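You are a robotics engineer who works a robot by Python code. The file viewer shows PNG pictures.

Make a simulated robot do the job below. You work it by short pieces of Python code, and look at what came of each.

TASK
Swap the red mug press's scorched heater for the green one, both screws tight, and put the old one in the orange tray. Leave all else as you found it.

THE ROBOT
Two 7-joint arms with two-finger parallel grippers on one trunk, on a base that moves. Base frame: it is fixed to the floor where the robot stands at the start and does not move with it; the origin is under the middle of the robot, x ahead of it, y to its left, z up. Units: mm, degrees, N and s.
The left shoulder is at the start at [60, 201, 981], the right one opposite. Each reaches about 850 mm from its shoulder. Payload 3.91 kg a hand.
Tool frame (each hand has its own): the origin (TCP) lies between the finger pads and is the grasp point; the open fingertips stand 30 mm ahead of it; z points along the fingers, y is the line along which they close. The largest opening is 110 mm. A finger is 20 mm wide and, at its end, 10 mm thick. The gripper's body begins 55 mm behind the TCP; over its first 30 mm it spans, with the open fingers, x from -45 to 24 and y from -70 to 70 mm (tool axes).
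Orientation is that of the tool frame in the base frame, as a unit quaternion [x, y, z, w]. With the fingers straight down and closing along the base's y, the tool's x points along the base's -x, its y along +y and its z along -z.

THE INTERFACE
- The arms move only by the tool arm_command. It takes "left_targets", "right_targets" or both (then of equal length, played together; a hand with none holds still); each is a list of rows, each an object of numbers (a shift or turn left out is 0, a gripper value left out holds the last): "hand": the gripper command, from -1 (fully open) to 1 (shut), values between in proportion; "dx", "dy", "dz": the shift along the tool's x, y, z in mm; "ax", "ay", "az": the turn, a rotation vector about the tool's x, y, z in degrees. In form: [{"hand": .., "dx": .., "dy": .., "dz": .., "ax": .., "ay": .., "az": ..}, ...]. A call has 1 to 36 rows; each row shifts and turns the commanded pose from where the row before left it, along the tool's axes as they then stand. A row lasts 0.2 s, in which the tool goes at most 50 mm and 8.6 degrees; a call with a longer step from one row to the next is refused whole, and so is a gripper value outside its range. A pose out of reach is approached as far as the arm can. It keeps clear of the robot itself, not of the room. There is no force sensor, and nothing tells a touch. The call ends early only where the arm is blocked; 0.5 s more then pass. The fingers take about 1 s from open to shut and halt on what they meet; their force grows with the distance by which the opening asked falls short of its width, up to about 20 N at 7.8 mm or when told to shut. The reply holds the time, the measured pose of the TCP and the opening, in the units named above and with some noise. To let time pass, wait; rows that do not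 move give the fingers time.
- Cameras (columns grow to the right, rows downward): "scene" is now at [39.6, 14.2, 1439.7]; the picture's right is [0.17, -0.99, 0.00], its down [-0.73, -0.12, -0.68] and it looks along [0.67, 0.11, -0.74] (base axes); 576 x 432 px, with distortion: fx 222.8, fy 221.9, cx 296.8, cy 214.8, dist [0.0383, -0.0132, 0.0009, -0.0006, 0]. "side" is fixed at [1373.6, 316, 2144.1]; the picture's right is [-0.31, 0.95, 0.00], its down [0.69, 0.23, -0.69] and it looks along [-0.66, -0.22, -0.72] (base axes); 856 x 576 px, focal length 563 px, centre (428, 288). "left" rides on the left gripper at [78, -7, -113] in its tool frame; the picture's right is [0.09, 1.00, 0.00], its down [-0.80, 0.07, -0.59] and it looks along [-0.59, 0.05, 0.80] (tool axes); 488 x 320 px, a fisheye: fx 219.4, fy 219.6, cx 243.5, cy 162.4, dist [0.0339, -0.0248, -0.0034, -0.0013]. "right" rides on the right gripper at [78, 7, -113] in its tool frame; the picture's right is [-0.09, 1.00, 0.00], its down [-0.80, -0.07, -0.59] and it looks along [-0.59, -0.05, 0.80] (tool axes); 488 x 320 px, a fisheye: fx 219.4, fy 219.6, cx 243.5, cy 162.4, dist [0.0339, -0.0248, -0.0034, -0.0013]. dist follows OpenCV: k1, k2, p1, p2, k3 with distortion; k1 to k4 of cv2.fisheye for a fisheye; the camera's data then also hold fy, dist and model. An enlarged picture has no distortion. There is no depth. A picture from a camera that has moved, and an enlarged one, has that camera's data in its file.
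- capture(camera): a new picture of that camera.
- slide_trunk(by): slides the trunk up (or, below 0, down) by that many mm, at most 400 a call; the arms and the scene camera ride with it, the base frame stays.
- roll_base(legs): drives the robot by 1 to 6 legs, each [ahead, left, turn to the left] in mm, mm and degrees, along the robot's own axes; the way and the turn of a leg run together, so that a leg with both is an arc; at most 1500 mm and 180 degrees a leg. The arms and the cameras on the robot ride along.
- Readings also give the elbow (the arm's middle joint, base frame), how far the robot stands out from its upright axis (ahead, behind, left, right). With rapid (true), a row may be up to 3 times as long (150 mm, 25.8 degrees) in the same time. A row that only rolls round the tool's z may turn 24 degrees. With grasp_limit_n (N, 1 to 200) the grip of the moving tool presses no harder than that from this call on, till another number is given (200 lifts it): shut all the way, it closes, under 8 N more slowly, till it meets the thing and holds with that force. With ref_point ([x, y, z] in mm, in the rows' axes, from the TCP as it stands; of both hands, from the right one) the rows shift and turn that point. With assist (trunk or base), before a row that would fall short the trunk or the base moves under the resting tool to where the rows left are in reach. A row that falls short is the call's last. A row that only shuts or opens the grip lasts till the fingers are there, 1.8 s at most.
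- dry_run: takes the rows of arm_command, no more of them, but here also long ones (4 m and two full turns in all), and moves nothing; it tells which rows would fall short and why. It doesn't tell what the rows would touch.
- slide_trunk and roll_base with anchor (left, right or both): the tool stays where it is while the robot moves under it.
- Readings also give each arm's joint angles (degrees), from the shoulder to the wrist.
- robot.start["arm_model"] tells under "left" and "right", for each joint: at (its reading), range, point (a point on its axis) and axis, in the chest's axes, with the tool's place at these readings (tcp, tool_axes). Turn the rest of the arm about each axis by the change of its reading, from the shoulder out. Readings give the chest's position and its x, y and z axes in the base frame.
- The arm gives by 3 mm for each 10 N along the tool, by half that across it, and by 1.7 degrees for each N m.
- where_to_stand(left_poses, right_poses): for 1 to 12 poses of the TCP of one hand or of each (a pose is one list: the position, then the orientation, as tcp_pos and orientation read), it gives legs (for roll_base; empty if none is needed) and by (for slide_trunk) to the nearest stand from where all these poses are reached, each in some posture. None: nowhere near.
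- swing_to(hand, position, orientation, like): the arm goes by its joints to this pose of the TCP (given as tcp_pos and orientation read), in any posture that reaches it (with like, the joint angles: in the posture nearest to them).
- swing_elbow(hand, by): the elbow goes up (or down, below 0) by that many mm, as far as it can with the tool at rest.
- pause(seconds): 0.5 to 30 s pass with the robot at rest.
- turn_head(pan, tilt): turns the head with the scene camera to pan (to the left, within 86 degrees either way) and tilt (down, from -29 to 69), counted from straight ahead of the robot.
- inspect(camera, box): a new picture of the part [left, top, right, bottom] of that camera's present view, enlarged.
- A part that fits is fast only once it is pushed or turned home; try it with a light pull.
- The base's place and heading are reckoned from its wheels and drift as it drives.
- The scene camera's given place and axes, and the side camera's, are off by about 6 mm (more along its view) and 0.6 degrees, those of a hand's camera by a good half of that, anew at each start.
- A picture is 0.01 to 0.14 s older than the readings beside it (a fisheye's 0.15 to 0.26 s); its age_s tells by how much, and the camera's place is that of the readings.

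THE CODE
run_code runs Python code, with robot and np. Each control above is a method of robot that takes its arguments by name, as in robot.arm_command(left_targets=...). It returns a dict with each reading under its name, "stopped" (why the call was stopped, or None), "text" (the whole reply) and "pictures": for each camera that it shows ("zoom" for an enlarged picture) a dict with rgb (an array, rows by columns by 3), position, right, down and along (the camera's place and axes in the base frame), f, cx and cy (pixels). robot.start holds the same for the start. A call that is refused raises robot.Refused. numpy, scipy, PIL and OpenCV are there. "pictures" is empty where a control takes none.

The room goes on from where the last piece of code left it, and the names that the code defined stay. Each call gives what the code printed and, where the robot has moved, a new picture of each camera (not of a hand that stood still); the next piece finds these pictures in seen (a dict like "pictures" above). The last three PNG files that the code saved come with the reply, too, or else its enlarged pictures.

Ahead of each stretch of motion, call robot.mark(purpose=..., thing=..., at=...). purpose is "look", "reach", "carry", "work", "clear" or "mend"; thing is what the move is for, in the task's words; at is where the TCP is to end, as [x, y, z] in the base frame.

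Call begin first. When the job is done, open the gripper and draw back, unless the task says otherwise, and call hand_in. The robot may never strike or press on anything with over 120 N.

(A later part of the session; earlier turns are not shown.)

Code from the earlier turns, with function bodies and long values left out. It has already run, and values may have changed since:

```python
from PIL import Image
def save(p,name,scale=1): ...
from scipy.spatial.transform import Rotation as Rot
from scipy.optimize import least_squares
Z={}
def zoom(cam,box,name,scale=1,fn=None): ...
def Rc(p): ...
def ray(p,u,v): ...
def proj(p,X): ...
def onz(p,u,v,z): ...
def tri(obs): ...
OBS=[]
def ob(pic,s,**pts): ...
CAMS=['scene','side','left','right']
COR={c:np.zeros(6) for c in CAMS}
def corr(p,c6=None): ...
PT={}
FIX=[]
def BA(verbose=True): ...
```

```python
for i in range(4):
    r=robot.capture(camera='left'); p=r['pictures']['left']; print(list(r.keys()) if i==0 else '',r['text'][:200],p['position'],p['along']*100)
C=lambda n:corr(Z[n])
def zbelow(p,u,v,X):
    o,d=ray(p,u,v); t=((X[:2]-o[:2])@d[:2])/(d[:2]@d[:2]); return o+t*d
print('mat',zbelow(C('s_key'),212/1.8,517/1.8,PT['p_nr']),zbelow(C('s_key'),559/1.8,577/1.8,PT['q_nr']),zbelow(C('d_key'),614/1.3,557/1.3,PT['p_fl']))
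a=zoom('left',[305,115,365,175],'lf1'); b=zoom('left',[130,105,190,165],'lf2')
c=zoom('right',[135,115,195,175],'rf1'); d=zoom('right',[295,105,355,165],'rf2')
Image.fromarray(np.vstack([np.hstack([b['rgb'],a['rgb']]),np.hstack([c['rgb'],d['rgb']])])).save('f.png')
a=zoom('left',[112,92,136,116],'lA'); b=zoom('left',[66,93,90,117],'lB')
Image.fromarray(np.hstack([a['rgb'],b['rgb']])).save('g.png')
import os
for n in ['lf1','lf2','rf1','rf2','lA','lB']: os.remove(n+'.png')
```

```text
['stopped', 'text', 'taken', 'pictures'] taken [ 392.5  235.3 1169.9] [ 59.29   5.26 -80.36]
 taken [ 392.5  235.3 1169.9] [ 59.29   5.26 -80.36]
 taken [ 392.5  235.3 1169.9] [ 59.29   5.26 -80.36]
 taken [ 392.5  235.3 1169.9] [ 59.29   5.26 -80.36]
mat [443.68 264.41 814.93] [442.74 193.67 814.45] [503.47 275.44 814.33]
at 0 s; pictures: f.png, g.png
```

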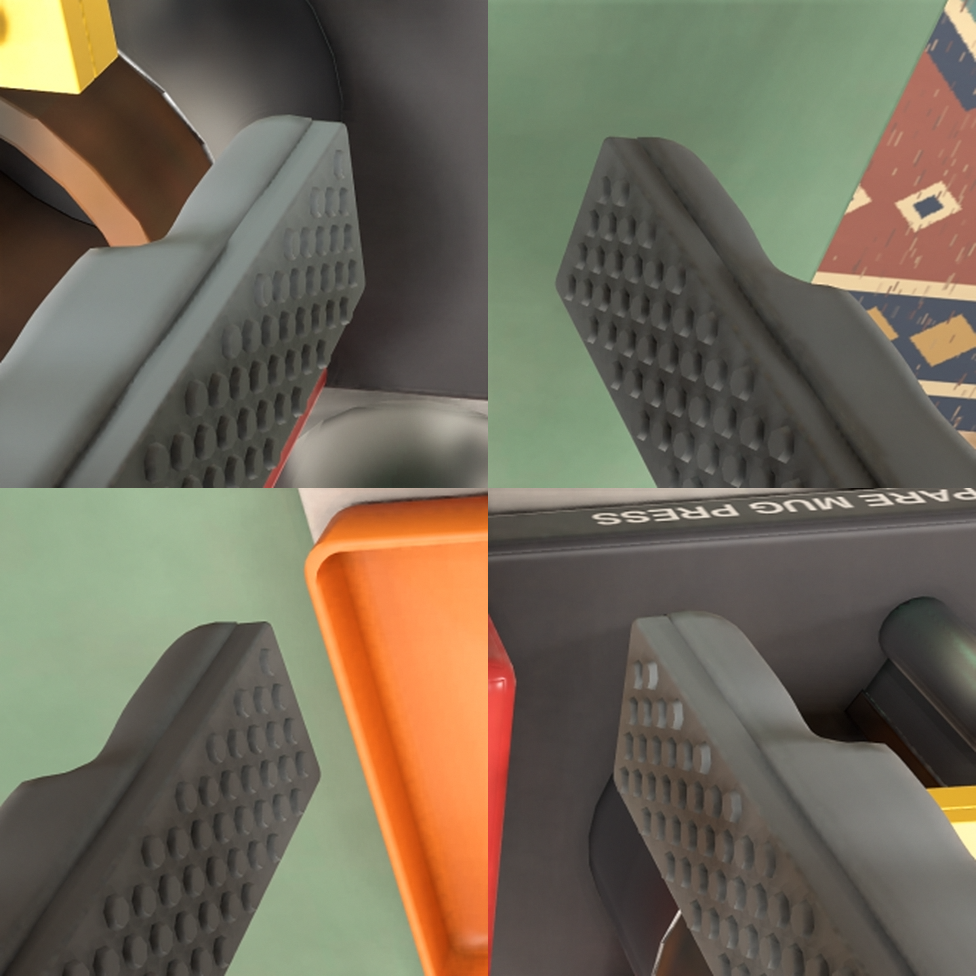

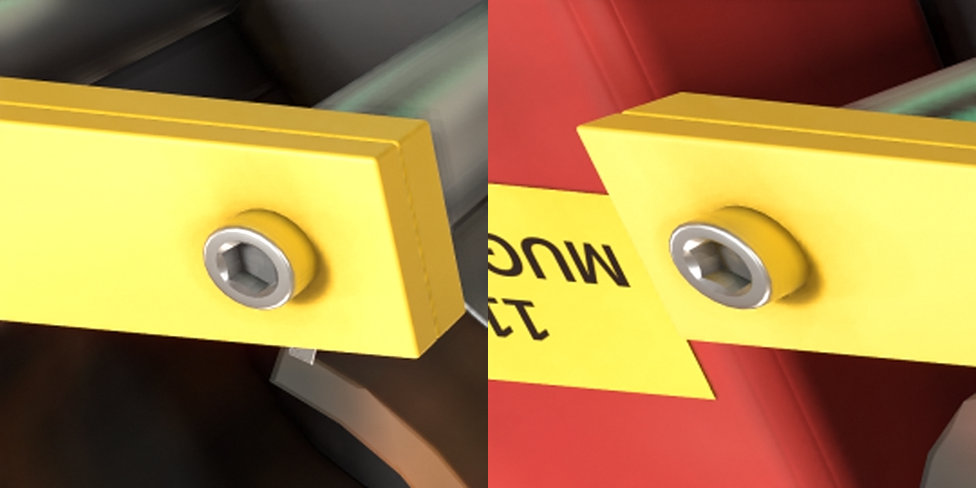

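```python
S0=robot.start
def pose(r,h): return np.array(r[h+'_tcp_pos'],float),Rot.from_quat(r[h+'_orientation'])
fc=[('lf2','left',(10,-55,30),345,123),('lf2','left',(-10,-55,30),365,283),('lf1','left',(10,55,30),604-488,138),('lf1','left',(-10,55,30),556-488,290),
('rf1','right',(10,-55,30),270,622-488),('rf1','right',(-10,-55,30),321,775-488),('rf2','right',(10,55,30),636-488,619-488),('rf2','right',(-10,55,30),615-488,778-488)]
for n,h,X,u,v in fc:
    P,R=pose(S0,h)
    out=[]
    for pp in (Z[n],C(n)):
        o,d=ray(pp,u,v); o=R.inv().apply(o-P); d=R.inv().apply(d)
        out.append(o+d*(30-o[2])/d[2])
    print(n,X,out)
for h in ['left','right']:
    P,R=pose(S0,h); p=S0['pictures'][h]; print(R.inv().apply(p['position']-P),R.inv().apply(p['along'])*100,R.inv().apply(p['right'])*100,S0[h+'_orientation'])
```

```text
lf2 (10, -55, 30) [array([ 11.35, -53.7 ,  30.  ]), array([  9.76, -55.98,  30.  ])]
lf2 (-10, -55, 30) [array([ -7.66, -53.68,  30.  ]), array([ -9.02, -55.87,  30.  ])]
lf1 (10, 55, 30) [array([11.2 , 57.66, 30.  ]), array([ 9.53, 54.81, 30.  ])]
lf1 (-10, 55, 30) [array([-8.57, 58.09, 30.  ]), array([-10.15,  55.27,  30.  ])]
rf1 (10, -55, 30) [array([  9.73, -58.24,  30.  ]), array([ 10.47, -57.26,  30.  ])]
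rf1 (-10, -55, 30) [array([ -9.32, -58.37,  30.  ]), array([ -8.94, -57.34,  30.  ])]
rf2 (10, 55, 30) [array([ 9.37, 52.62, 30.  ]), array([10.44, 55.65, 30.  ])]
rf2 (-10, 55, 30) [array([-9.55, 52.42, 30.  ]), array([-8.82, 55.5 , 30.  ])]
[  79.17   -6.9  -112.86] [-59.13   5.26  80.48] [ 8.81 99.61 -0.03] [0.0, 1.0, 0.0, 0.001]
[  78.47    6.37 -113.27] [-59.18  -5.14  80.44] [-8.76 99.61 -0.08] [0.0, 1.0, -0.001, 0.001]
at 0 s; pictures: none, as the robot has not moved
```

```python
for n,h,X,u,v in fc:
    P,R=pose(S0,h); FIX.append((n,P+R.apply([X[0]*0.96,X[1],X[2]]),u,v,0.7))
s=BA()
CMD={h:(pose(S0,h)[0],Rot.from_quat([0,1,0,0])) for h in ['left','right']}
GR={'left':-1.,'right':-1.}
def gw(w): return float(np.clip(1-2*w/110.,-1,1))
def frame(z,x):
    z=np.array(z,float);z/=np.linalg.norm(z);x=np.array(x,float);x-=z*(x@z);x/=np.linalg.norm(x)
    return Rot.from_matrix(np.c_[x,np.cross(z,x),z])
def down(az): return frame([0,0,-1],[np.cos(np.radians(az)),np.sin(np.radians(az)),0])
def RZ(a): return Rot.from_euler('z',a,degrees=True)
def RX(a): return Rot.from_euler('x',a,degrees=True)
def RY(a): return Rot.from_euler('y',a,degrees=True)
# own kinematics
def fk(h,q):
    m=S0['arm_model'][h]; R=np.eye(3); t=np.zeros(3); pts=[]
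    for i in range(7):
        a=np.array(m['axis'][i]);a/=np.linalg.norm(a);p=np.array(m['point'][i]); pts.append(R@p+t)
        Ri=Rot.from_rotvec(a*np.radians(q[i]-m['at'][i])).as_matrix()
        t=t+R@(p-Ri@p); R=R@Ri
    return R@m['tcp']+t, R@np.array(m['tool_axes']).T, np.array(pts)
def ik(h,P,R,q0=None,dz=0):
    m=S0['arm_model'][h]; q0=np.array(m['at'] if q0 is None else q0,float); rg=np.array(m['range'])
    Rch=RY(-0.89).as_matrix(); o=np.array([-16.7,0.4,984.1+dz])
    def f(q):
        p,Rm,_=fk(h,q); return np.r_[Rch@p+o-P,200*Rot.from_matrix(Rch@Rm@R.as_matrix().T).as_rotvec(),0.01*(q-q0)]
    s=least_squares(f,np.clip(q0,rg[:,0]+1,rg[:,1]-1),bounds=(rg[:,0],rg[:,1])); return s.x.round(0),round(float(np.linalg.norm(s.fun[:6])),1)
print(ik('left',*pose(S0,'left')))
# key frame: X short arm, Y long arm
def giver(K,tilt=15): # returns pose in key frame
    R=RY(tilt)*down(90); return K[0]+K[1].apply(np.array([0,20,0])-R.apply([0,0,22])),K[1]*R
def taker(K):
    R=frame([1,0,0],[0,-1,0]); return K[0]+K[1].apply([-18,48,0]),K[1]*R
K0=(np.array([456,198.5,828.]),Rot.identity())
print('pick',ik('left',*giver(K0)))
for psi in [30,45,60,90]:
  for pit in [35,50]:
    K=(np.array([430,130,1060.]),RZ(psi)*RY(pit))
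    print(psi,pit,ik('left',*giver(K)),ik('right',*taker(K),q0=[-27,12,9,87,-18,94,-60]))
for az in [90,180,240,300,330]:
    R=down(az); print(az,ik('right',PT['A']+[0,0,50]-R.apply([48,0,0]),R))
print(ik('left',np.array([520,-150,915.]),down(90)),ik('left',np.array([660,130,905.]),down(90)))
```

```text
{'scene': array([-2.89,  5.5 , -1.65,  0.99, -0.05, -0.78]), 'side': array([ 0.13,  2.82,  2.24, -0.2 , -0.02,  0.22]), 'left': array([-4.39,  1.25,  3.82,  0.18,  0.71,  0.11]), 'right': array([ 2.36, -0.34, -0.14, -0.04,  0.19, -0.2 ])}
rms 0.25392705938689564
 big ('zl', 'b_nl') [-0.64  1.09]
 big ('d_tray', 'l_fr') [-0.31 -0.79]
 big ('d_tray', 'l_fl') [-0.15 -0.75]
A [480.91 114.37 965.16]
B [480.02  46.28 965.38]
b_fl [492.69 128.17 959.86]
b_fr [492.23  32.74 959.8 ]
b_nl [468.79 128.37 959.08]
b_nl0 [469.19 128.69 945.52]
b_nr [468.53  32.67 959.26]
g_far [732.59  71.07 912.24]
g_near [664.95  70.85 912.4 ]
h1 [ 694.75 -202.27  830.03]
h2 [ 695.23 -152.23  829.76]
k5 [456.89 244.88 829.23]
kL [456.95 292.43 827.8 ]
kS [489.37 199.45 827.38]
l_fl [526.31 -18.9  905.62]
l_fr [526.15 -79.48 905.36]
l_nl [496.53 -19.08 905.12]
l_nr [496.28 -79.   904.97]
p_fl [504.43 275.82 823.73]
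p_fr [504.13 264.83 824.02]
p_nl [444.67 276.52 823.98]
p_nr [444.96 264.82 823.62]
q_fl [503.47 204.95 823.92]
q_fr [503.23 193.96 824.23]
q_nl [443.99 205.51 823.69]
q_nr [444.22 193.89 823.42]
fix [[-0.22 -0.18]
 [-0.34  0.67]
 [ 0.65 -0.2 ]
 [ 0.   -0.57]
 [ 0.57 -0.23]
 [ 0.67 -0.02]
 [-0.65  0.08]
 [-0.54  0.42]]
(array([ -8.,  20.,   0.,  78., -20.,  85.,  10.]), 0.0)
pick (array([ 11.,  42.,  17.,  88., -31.,  73., -69.]), 0.0)
30 35 (array([ 15.,  40.,  37.,  65.,   0., 115., -29.]), 17.7) (array([-48.,  28.,  15., 104., -78.,  38.,  -9.]), 0.0)
30 50 (array([ 29.,  52.,  61.,  66.,  -0., 115., -13.]), 33.2) (array([-49.,  31.,  11.,  92., -47.,  47., -38.]), 0.0)
45 35 (array([  9.,  33.,  18.,  68.,  13., 111., -28.]), 0.0) (array([-48.,  22.,   7., 109., -63.,  19., -33.]), 0.0)
45 50 (array([ 19.,  41.,  30.,  66.,  18., 115., -23.]), 0.0) (array([-41.,  27.,  17.,  96., -38.,  40., -60.]), 0.0)
60 35 (array([ 10.,  26.,  13.,  77.,  20., 100., -23.]), 0.0) (array([-24.,  21.,  27., 110., -31.,  15., -81.]), 0.0)
60 50 (array([ 17.,  31.,  16.,  77.,  29., 104., -25.]), 0.0) (array([-29.,  25.,  26.,  97., -25.,  38., -86.]), 0.0)
90 35 (array([  4.,  11.,   1.,  96.,  31.,  77., -11.]), 0.0) (array([  15.,   41.,   69.,  101.,  -19.,   38., -127.]), 0.0)
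90 50 (array([ 11.,  14.,   1., 100.,  44.,  81., -23.]), 0.0) (array([  -7.,   31.,   45.,   92.,   -9.,   51., -131.]), 0.0)
90 (array([-43.,  48., -10.,  62.,  -8.,  83., 127.]), 0.0)
180 (array([-36.,  63.,   6.,  35., -21.,  95.,  40.]), 0.0)
240 (array([-39.,  66.,  14.,  33., -26.,  97., -14.]), 0.0)
300 (array([-36.,  59.,  25.,  50., -33.,  92., -63.]), 0.0)
330 (array([-31.,  55.,  32.,  59., -37.,  91., -89.]), 0.0)
(array([-33.,  69.,  15.,  45., -29.,  83., -42.]), 0.0) (array([ -8.,  67.,  10.,  32., -29.,  87., -75.]), 0.0)
at 0 s; pictures: none, as the robot has not moved
```

```python
from scipy.spatial.transform import Slerp
LOG=[]
def path(h,wps,v=32,w=7.5,n=None,blend=0.8,ease=True,start=None):
    # wps: list of (P,R,grip or None[,speed]); returns list of (P,R,g)
    P0,R0=start or CMD[h]; Ps=[P0];Rs=[R0];Gs=[GR[h]];S=[0.]
    for wp in wps:
        P=np.array(wp[0],float);R=wp[1] if wp[1] is not None else Rs[-1];g=Gs[-1] if len(wp)<3 or wp[2] is None else wp[2]
        vv=wp[3] if len(wp)>3 else v
        c=max(np.linalg.norm(P-Ps[-1])/vv,np.degrees((Rs[-1].inv()*R).magnitude())/w,1e-3)
        Ps.append(P);Rs.append(R);Gs.append(g);S.append(S[-1]+c)
    S=np.array(S);Ps=np.array(Ps);T=S[-1];sl=Slerp(S,Rot.concatenate(Rs))
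    N=n or int(np.ceil(T+(1.5 if ease else 0)-1e-6)); N=max(N,1)
    wts=np.ones(N)
    if ease and N>=5: wts[0]=wts[-1]=0.45; wts[1]=wts[-2]=0.85
    elif ease and N>=3: wts[0]=wts[-1]=0.6
    ts=np.clip(np.cumsum(wts)/wts.sum()*T,0,T); out=[]
    for t in ts:
        b=min(blend,t,T-t); tt=np.linspace(t-b,t+b,9).clip(0,T)
        P=np.array([np.interp(tt,S,Ps[:,k]).mean() for k in range(3)])
        out.append((P,sl(tt).mean(),float(np.interp(t,S,Gs))))
    return out
def rows_of(h,pp):
    P,R=CMD[h];rows=[]
    for Q,Sx,g in pp:
        d=R.inv().apply(Q-P);a=np.degrees((R.inv()*Sx).as_rotvec())
        if abs(a[0])<1e-4 and abs(a[1])<1e-4: a[0]=a[1]=0
        rows.append(dict(hand=float(g),dx=float(d[0]),dy=float(d[1]),dz=float(d[2]),ax=float(a[0]),ay=float(a[1]),az=float(a[2])));P,R=Q,Sx
    return rows
LAST=S0
def report(r,hs=('left','right')):
    for h in hs:
        P,R=pose(r,h);Pc,Rq=CMD[h]
        print(h,'t',r['time'],'pos',P,'err',P-Pc,'rot',np.degrees((R*Rq.inv()).as_rotvec()),'w',r[h+'_grip_width'],'q',np.array(r[h+'_joint angles']).round(0))
    if r['stopped']: print('STOPPED',r['stopped'],r['text'])
def play(left=None,right=None,quiet=False,**kw):
    global LAST
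    pl={h:list(p) for h,p in (('left',left),('right',right)) if p}
    N=max(len(p) for p in pl.values())
    for h in pl: pl[h]+= [pl[h][-1]]*(N-len(pl[h]))
    k=int(np.ceil(N/36)); step=int(np.ceil(N/k))
    for i in range(0,N,step):
        r=robot.arm_command(**{h+'_targets':rows_of(h,p[i:i+step]) for h,p in pl.items()},**kw)
        for h,p in pl.items(): e=p[i:i+step][-1]; CMD[h]=(e[0],e[1]);GR[h]=e[2]
        LAST=r; LOG.append((r,dict(CMD)))
        if r['stopped']: break
    if not quiet or r['stopped']: report(r,list(pl))
    return r
def dry(left=None,right=None):
    print(robot.dry_run(**{h+'_targets':rows_of(h,p) for h,p in (('left',left),('right',right)) if p})['text'])
def grip(h,g,**kw): return play(**{h:[(CMD[h][0],CMD[h][1],g)]},**kw)
def mark(purpose,thing,at): robot.mark(purpose=purpose,thing=thing,at=[float(round(x,1)) for x in at])
def giver(K,tilt=20,a=23):
    R=RY(tilt)*down(90); return K[0]+K[1].apply(np.array([0,21,0])-R.apply([0,0,a])),K[1]*R
K0=(np.array([456.8,199.5,826.5]),Rot.identity())
Pg,Rg=giver(K0); pre=Pg-Rg.apply([0,0,35])
pp=path('left',[(pre-Rg.apply([0,0,50])+[0,12,0],Rg,gw(30)),(pre,Rg,gw(24))])
dry(left=pp)
mark('reach','hex key',Pg)
r=play(left=pp); print(r['text'])
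```

```text
every row is in reach
left t 4.3 pos [474.3 220.7 879.9] err [-2.34  0.2  -1.1 ] rot [-0.23 -0.13 -0.37] w 24.1 q [  6.  43.  12.  79. -26.  83. -74.]
time: 4.3
left_tcp_pos: [474.3, 220.7, 879.9]
left_orientation: [0.699, 0.694, -0.123, -0.121]
left_grip_width: 24.1
left_joint angles: [6.4, 42.9, 12.4, 78.8, -25.6, 83.3, -73.7]
left_elbow: [291.9, 309.9, 1204.4]
right_tcp_pos: [361.7, -99.9, 1119.7]
right_orientation: [0.0, 1.0, -0.001, 0.001]
right_grip_width: 110.0
right_joint angles: [-27.0, 11.8, 8.7, 86.9, -17.8, 93.7, 36.5]
right_elbow: [119.5, -289.2, 1303.2]
left joints allow a turn about the tool's z of: [110.0, -310.0]
trunk travel left (down, up): [-425.0, 165.0]
robot x, y, heading: [1.8, -1.1, -0.1]
stands out: [602.0, 289.0, 383.0, 362.0]
chest position: [-7.8, 0.5, 981.5]
chest axes: [[1.0, 0.0, 0.0081], [0.0, 1.0, -0.0003], [-0.0081, 0.0003, 1.0]]
head pan, tilt: [9.6, 48.0]
at 4 s; pictures: scene, left, side
```

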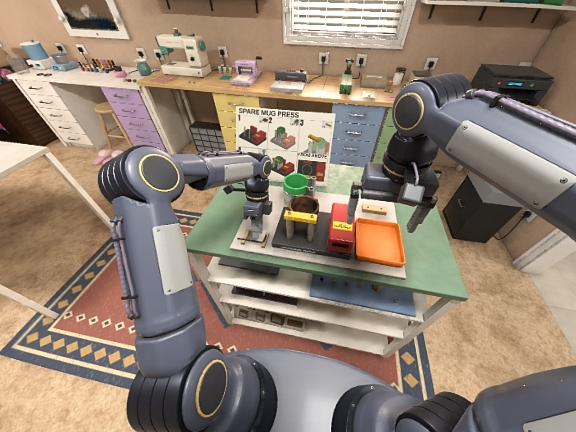

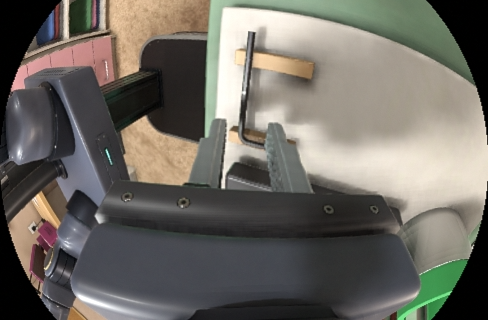

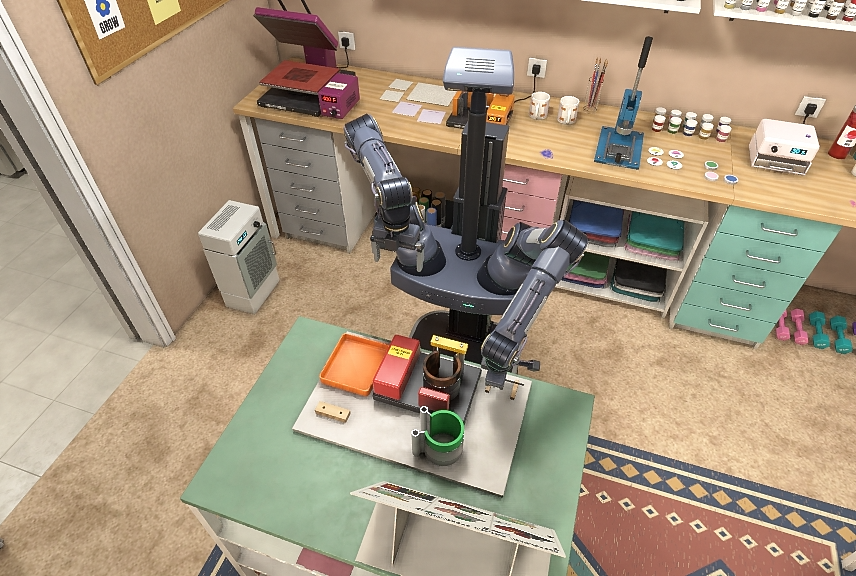

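```python
r=robot.inspect(camera='scene',box=[232,105,338,190]); save(r['pictures']['zoom'],'card.png',1.7)
p=zoom('left',[195,25,325,155],'l2',2)
print(p['position'],seen['left']['position'])
for k in ['k5','kL','kS','p_fl','p_nl','p_nr','p_fr','q_fl','q_nl']: print(k,proj(C('l2'),PT[k])*2)
P,R=pose(LAST,'left');print(R.inv().apply(p['position']-P),R.inv().apply(p['along'])*100,R.inv().apply(p['right'])*100)
```

```text
[507.8 300.8 988.5] [507.8 300.8 988.5]
k5 [392.11 567.94]
kL [445.57  94.85]
kS [586.28 941.47]
p_fl [874.61 341.53]
p_nl [332.96 252.9 ]
p_nr [328.59 366.05]
p_fr [839.78 453.41]
q_fl [701.66 920.87]
q_nl [290.83 814.42]
[  79.88   -6.   -113.65] [-59.16   5.28  80.44] [ 9.05 99.59  0.13]
at 4 s; pictures: card.png, l2.png
```

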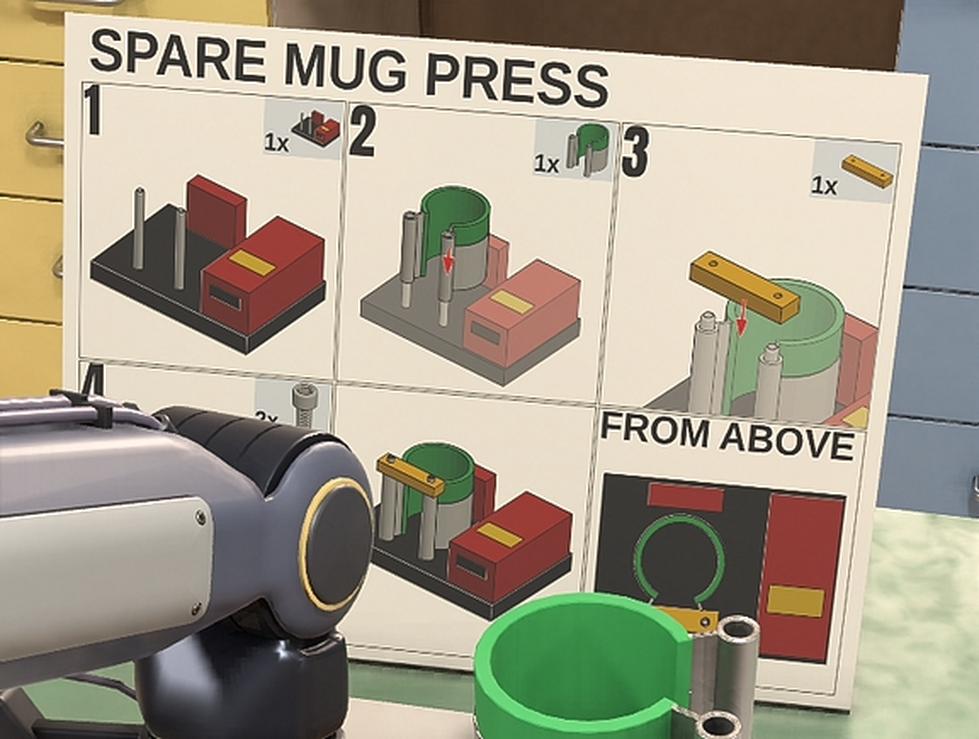

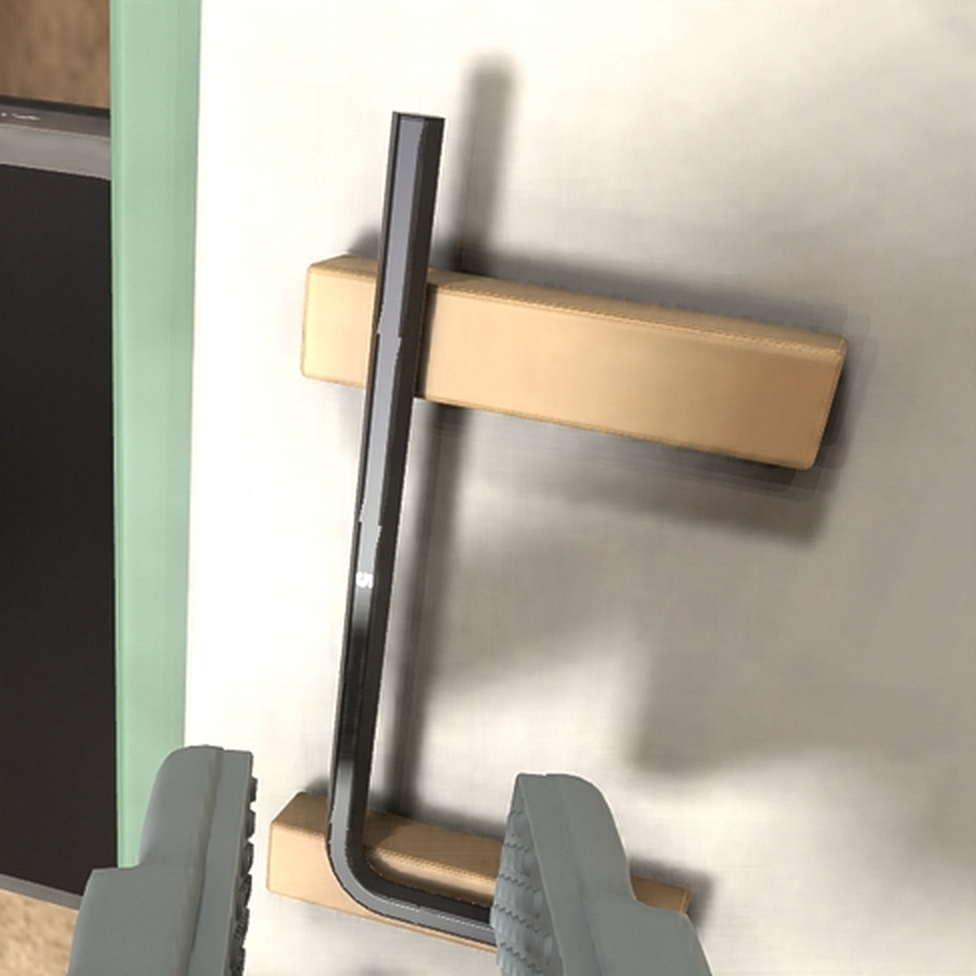

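```python
MOUNT={'left':[],'right':[]}
def settle(n=1):
    global LAST
    for i in range(n):
        r=robot.pause(seconds=0.5); LAST=r
        for h in ['left','right']:
            p=robot.capture(camera=h)['pictures'][h]; P,R=pose(r,h)
            MOUNT[h].append((R.inv().apply(p['position']-P),R.inv()*Rot.from_matrix(Rc(p))))
    return r
for i in range(3):
    r=settle(); report(r); print([ (MOUNT[h][-1][0],np.degrees(MOUNT[h][-1][1].as_rotvec())) for h in MOUNT])
p=zoom('left',[195,25,325,155],'l2',2); print(p['position'])
```

```text
left t 4.9 pos [476.9 220.5 880. ] err [ 0.26  0.   -1.  ] rot [ 0.12  0.03 -0.27] w 24.2 q [  6.  43.  12.  79. -26.  84. -73.]
right t 4.9 pos [ 361.8  -99.9 1119.7] err [ 0.3 -0.2 -0.4] rot [-0.11 -0.11  0.  ] w 110.0 q [-27.  12.   9.  87. -18.  94.  36.]
[(array([  78.97,   -7.7 , -112.61]), array([-29.37, -26.73,  81.87])), (array([  78.57,    6.47, -113.17]), array([-27.67, -30.15,  91.49]))]
left t 5.4 pos [476.9 220.5 880.1] err [ 0.26  0.   -0.9 ] rot [ 0.12  0.03 -0.27] w 24.2 q [  6.  43.  12.  79. -26.  84. -73.]
right t 5.4 pos [ 361.8  -99.9 1119.7] err [ 0.3 -0.2 -0.4] rot [-0.11 -0.11  0.  ] w 110.0 q [-27.  12.   9.  87. -18.  94.  36.]
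[(array([  78.97,   -7.7 , -112.61]), array([-29.37, -26.73,  81.88])), (array([  78.57,    6.37, -113.17]), array([-27.67, -30.15,  91.49]))]
left t 5.9 pos [476.9 220.5 880.1] err [ 0.26  0.   -0.9 ] rot [ 0.2  -0.05 -0.28] w 24.2 q [  6.  43.  12.  79. -26.  84. -73.]
right t 5.9 pos [ 361.8  -99.9 1119.7] err [ 0.3 -0.2 -0.4] rot [-0.11 -0.11  0.  ] w 110.0 q [-27.  12.   9.  87. -18.  94.  36.]
[(array([  79.13,   -7.53, -112.51]), array([-29.37, -26.85,  81.86])), (array([  78.57,    6.37, -113.17]), array([-27.66, -30.15,  91.49]))]
[508.6 299.1 988.7]
at 6 s; pictures: scene, side, l2.png
```

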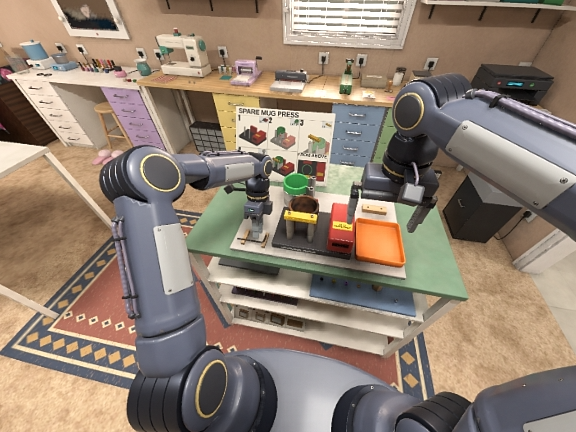

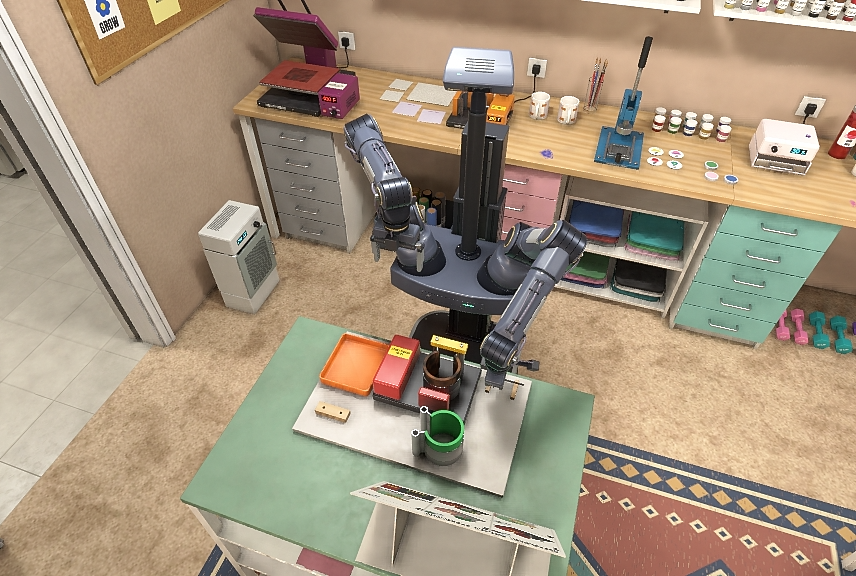

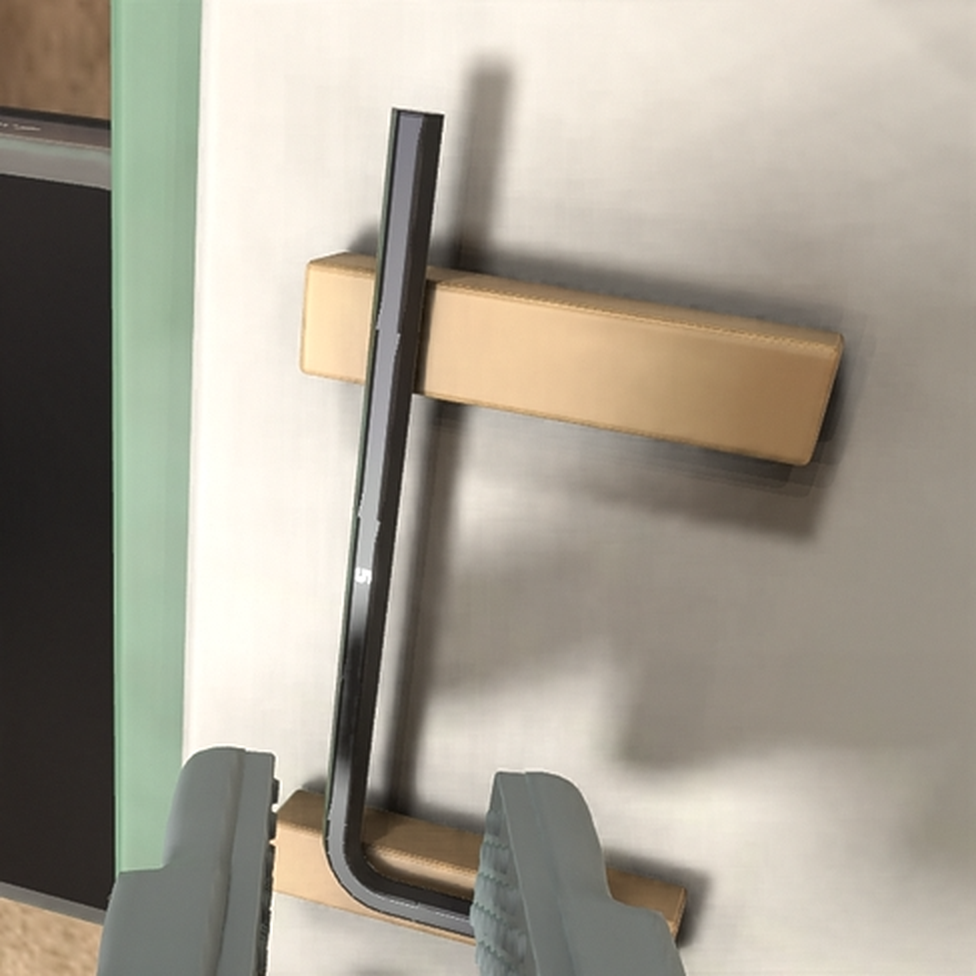

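```python
ob('l2',2,k5=(363,576),kL=(418,112),p_fl=(841,348),p_nl=(306,262),p_nr=(300,372),p_fr=(807,466))
s=BA(False); print(COR); 
for k in ['k5','kL','kS','p_fl','p_nl','p_nr','p_fr','A','B']: print(k,PT[k],proj(C('l2'),PT[k])*2)
P,R=pose(LAST,'left')
for uv in [(274,753),(497,772)]:
    o,d=ray(C('l2'),uv[0]/2,uv[1]/2); o=R.inv().apply(o-P); d=R.inv().apply(d); print(o+d*(30-o[2])/d[2])
print(R.inv().apply(PT['k5']-[0,0,2.5]-P),R.inv().apply(PT['kL']-P))
print(s.fun[2*len(OBS):])
for h in MOUNT:
    P,R=pose(S0,h); print(np.degrees((R.inv()*Rot.from_matrix(Rc(S0['pictures'][h]))).as_rotvec()))
```

```text
{'scene': array([-2.77,  4.38, -2.3 ,  0.92, -0.09, -0.79]), 'side': array([ 0.06,  4.76,  5.49, -0.06,  0.  ,  0.17]), 'left': array([-4.42,  1.5 ,  2.22,  0.31,  0.7 ,  0.07]), 'right': array([ 2.23, -0.09, -1.  , -0.  ,  0.3 , -0.25])}
k5 [455.12 244.48 831.69] [365.56 576.38]
kL [455.26 291.82 830.19] [415.32 108.31]
kS [487.61 199.24 829.71] [562.89 948.71]
p_fl [502.54 275.49 826.02] [841.75 349.93]
p_nl [442.96 276.13 826.36] [305.88 262.7 ]
p_nr [443.11 264.58 826.05] [301.28 373.77]
p_fr [502.2  264.3  826.55] [807.44 463.52]
A [479.54 114.38 966.92] [  16.42 2377.42]
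B [478.7   46.49 967.23] [  39.7  2501.48]
[ 10.31 -13.48  30.  ]
[10.24 12.01 30.  ]
[23.7  -3.19 55.4 ] [71.04 -3.55 54.64]
[ 0.55  1.08 -0.21  0.43 -0.75 -0.17  0.77 -0.3   0.78 -0.2  -1.36  0.25 -1.26  0.44 -0.79  1.25 -0.38  2.29 -0.22 -1.98  0.02  1.36  0.91 -0.15  0.01  0.43
 -2.3   0.78  0.67  1.41  3.2   0.34  1.16 -0.05 -0.3  -0.01  1.38 -1.11]
[-29.42 -26.91  81.85]
[-27.63 -30.09  91.5 ]
at 6 s; pictures: none, as the robot has not moved
```

```python
K0=(np.array([455.1,199.4,829.0]),Rot.identity())
Pg,Rg=giver(K0,a=22.8); Pg=Pg-np.array([0.26,0,-0.9])
r=play(left=path('left',[(Pg,Rg,gw(13))],v=12))
r=settle(); report(r,['left']); print(MOUNT['left'][-1][0])
p=zoom('left',[195,55,315,175],'l3',2)
zoom('scene',[238,215,278,255],'s3',2)
zoom('side',[475,365,535,405],'d3',1.2)
```

```text
left t 8.0 pos [463.9 221.4 850. ] err [ 1.26  1.   -1.32] rot [0.11 0.12 0.15] w 13.2 q [  7.  44.  12.  83. -26.  78. -72.]
left t 8.5 pos [463.8 221.3 850. ] err [ 1.16  0.9  -1.32] rot [0.11 0.12 0.15] w 13.2 q [  7.  44.  12.  83. -26.  78. -72.]
[  79.03   -7.54 -113.59]
at 8 s; pictures: scene, left, side, l3.png, s3.png, d3.png
```

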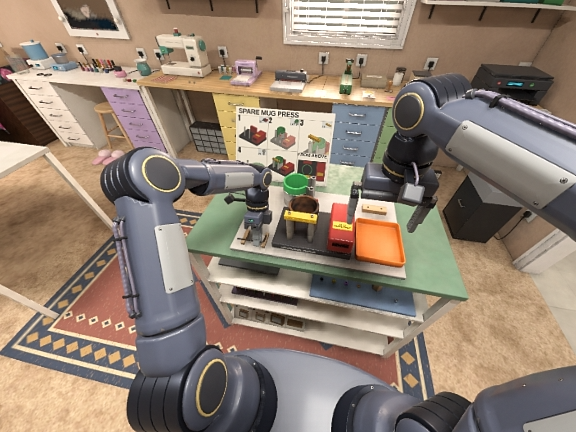

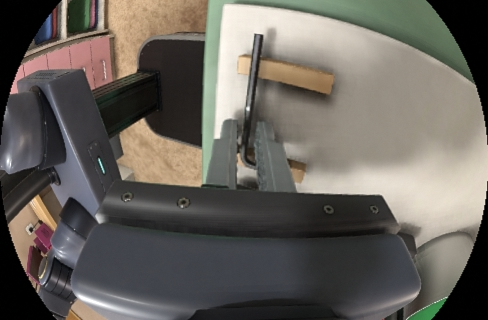

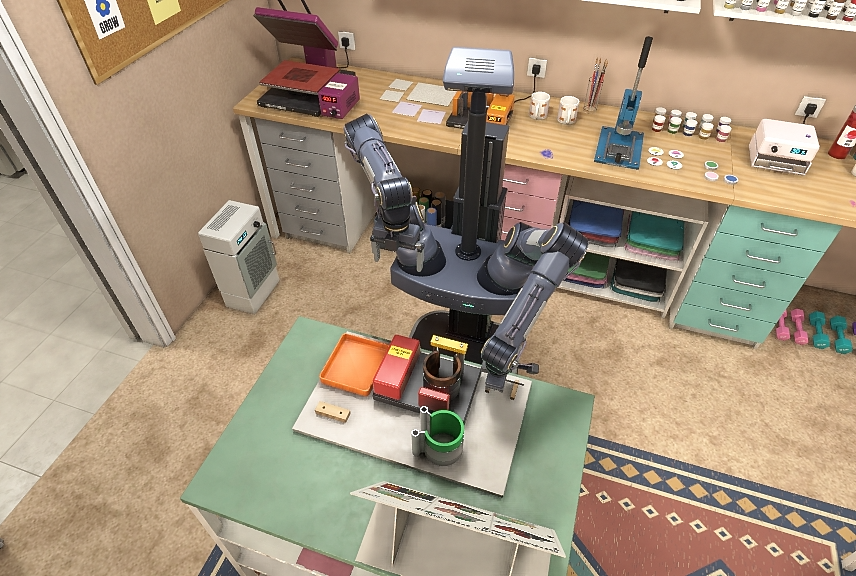

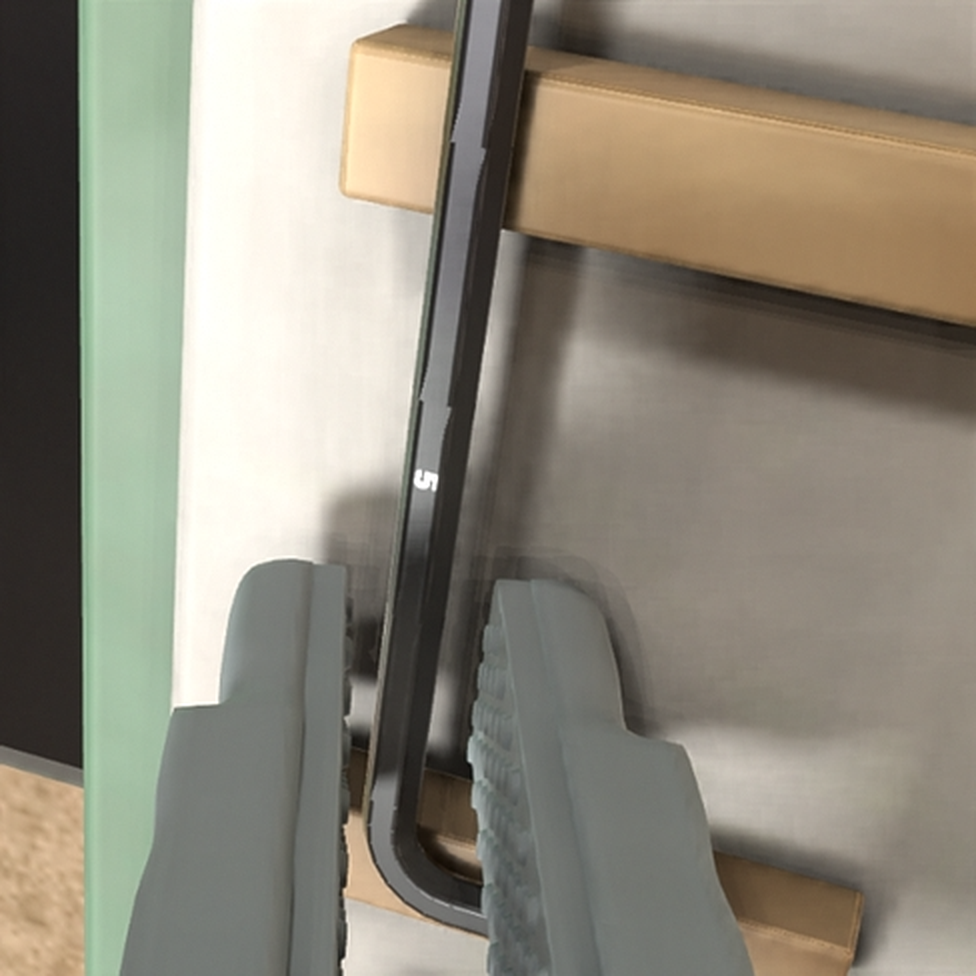

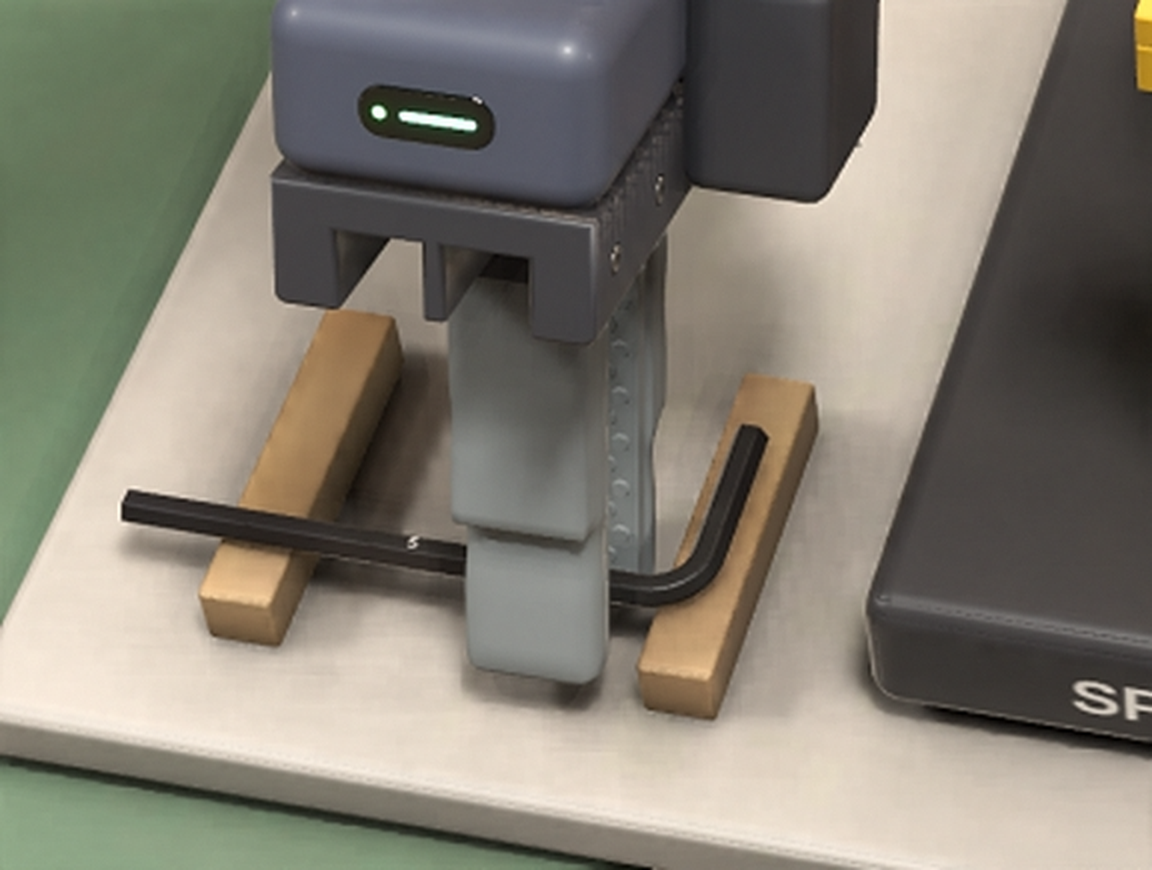

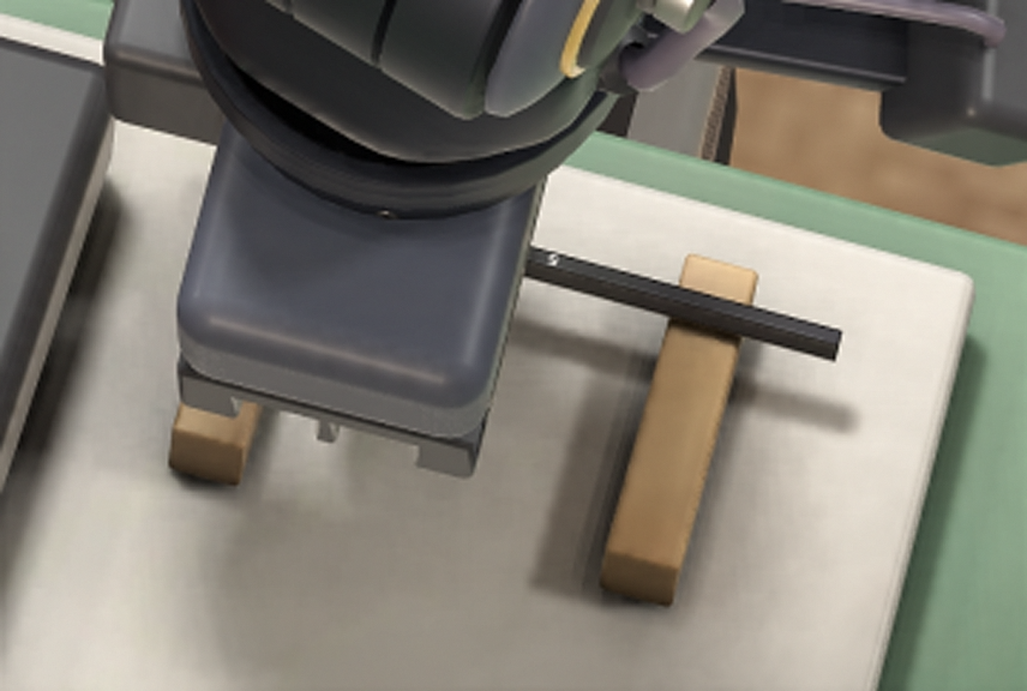

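```python
ob('l3',2,k5=(425,481),p_nl=(348,42),p_nr=(339,191))
r=grip('left',1.0)
KH=(np.array([425,125,1065.]),RZ(70)*RY(40))
Pl,Rl=giver(KH,a=22.8); Pt,Rt=taker(KH)
P0,R0=CMD['left']
pl=path('left',[(P0+[0,0,25],R0,1,12),(P0+[0,5,110],RZ(20)*R0,1),(Pl,Rl,1)],v=22,w=6,n=26)
pr=path('right',[(Pt-Rt.apply([0,0,50]),Rt,gw(30))],n=26)
dry(pl,pr)
mark('carry','hex key',Pl)
if r['left_grip_width']>2:
    r=play(pl,pr); r=settle(); report(r); print(MOUNT['left'][-1][0],MOUNT['right'][-1][0])
    zoom('left',[190,20,340,170],'l4',2); zoom('right',[165,30,315,180],'r4',2)
```

```text
left t 9.2 pos [463.6 221.6 849.8] err [ 0.96  1.2  -1.52] rot [0.12 0.11 0.23] w 4.7 q [  7.  44.  12.  83. -26.  78. -72.]
every row is in reach
left t 16.1 pos [ 414.1  150.6 1074.3] err [ 2.08 -0.14 -2.1 ] rot [-0.1   0.04 -0.23] w 4.7 q [ 14.  23.  11.  85.  31.  95. -22.]
right t 16.1 pos [ 363.2   92.1 1107.9] err [ 1.12 -0.37 -0.81] rot [-0.22 -0.14  0.23] w 30.2 q [ -15.   12.   30.  106.    5.   33. -124.]
left t 16.6 pos [ 414.1  150.6 1074.3] err [ 2.08 -0.14 -2.1 ] rot [-0.1   0.04 -0.23] w 4.7 q [ 14.  23.  11.  85.  31.  95. -22.]
right t 16.6 pos [ 363.3   92.1 1107.8] err [ 1.22 -0.37 -0.91] rot [-0.22 -0.14  0.23] w 30.2 q [ -15.   13.   30.  106.    5.   33. -124.]
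[  78.28   -6.92 -113.17] [  77.32    8.18 -113.14]
at 17 s; pictures: scene, right, left, side, l4.png, r4.png
```

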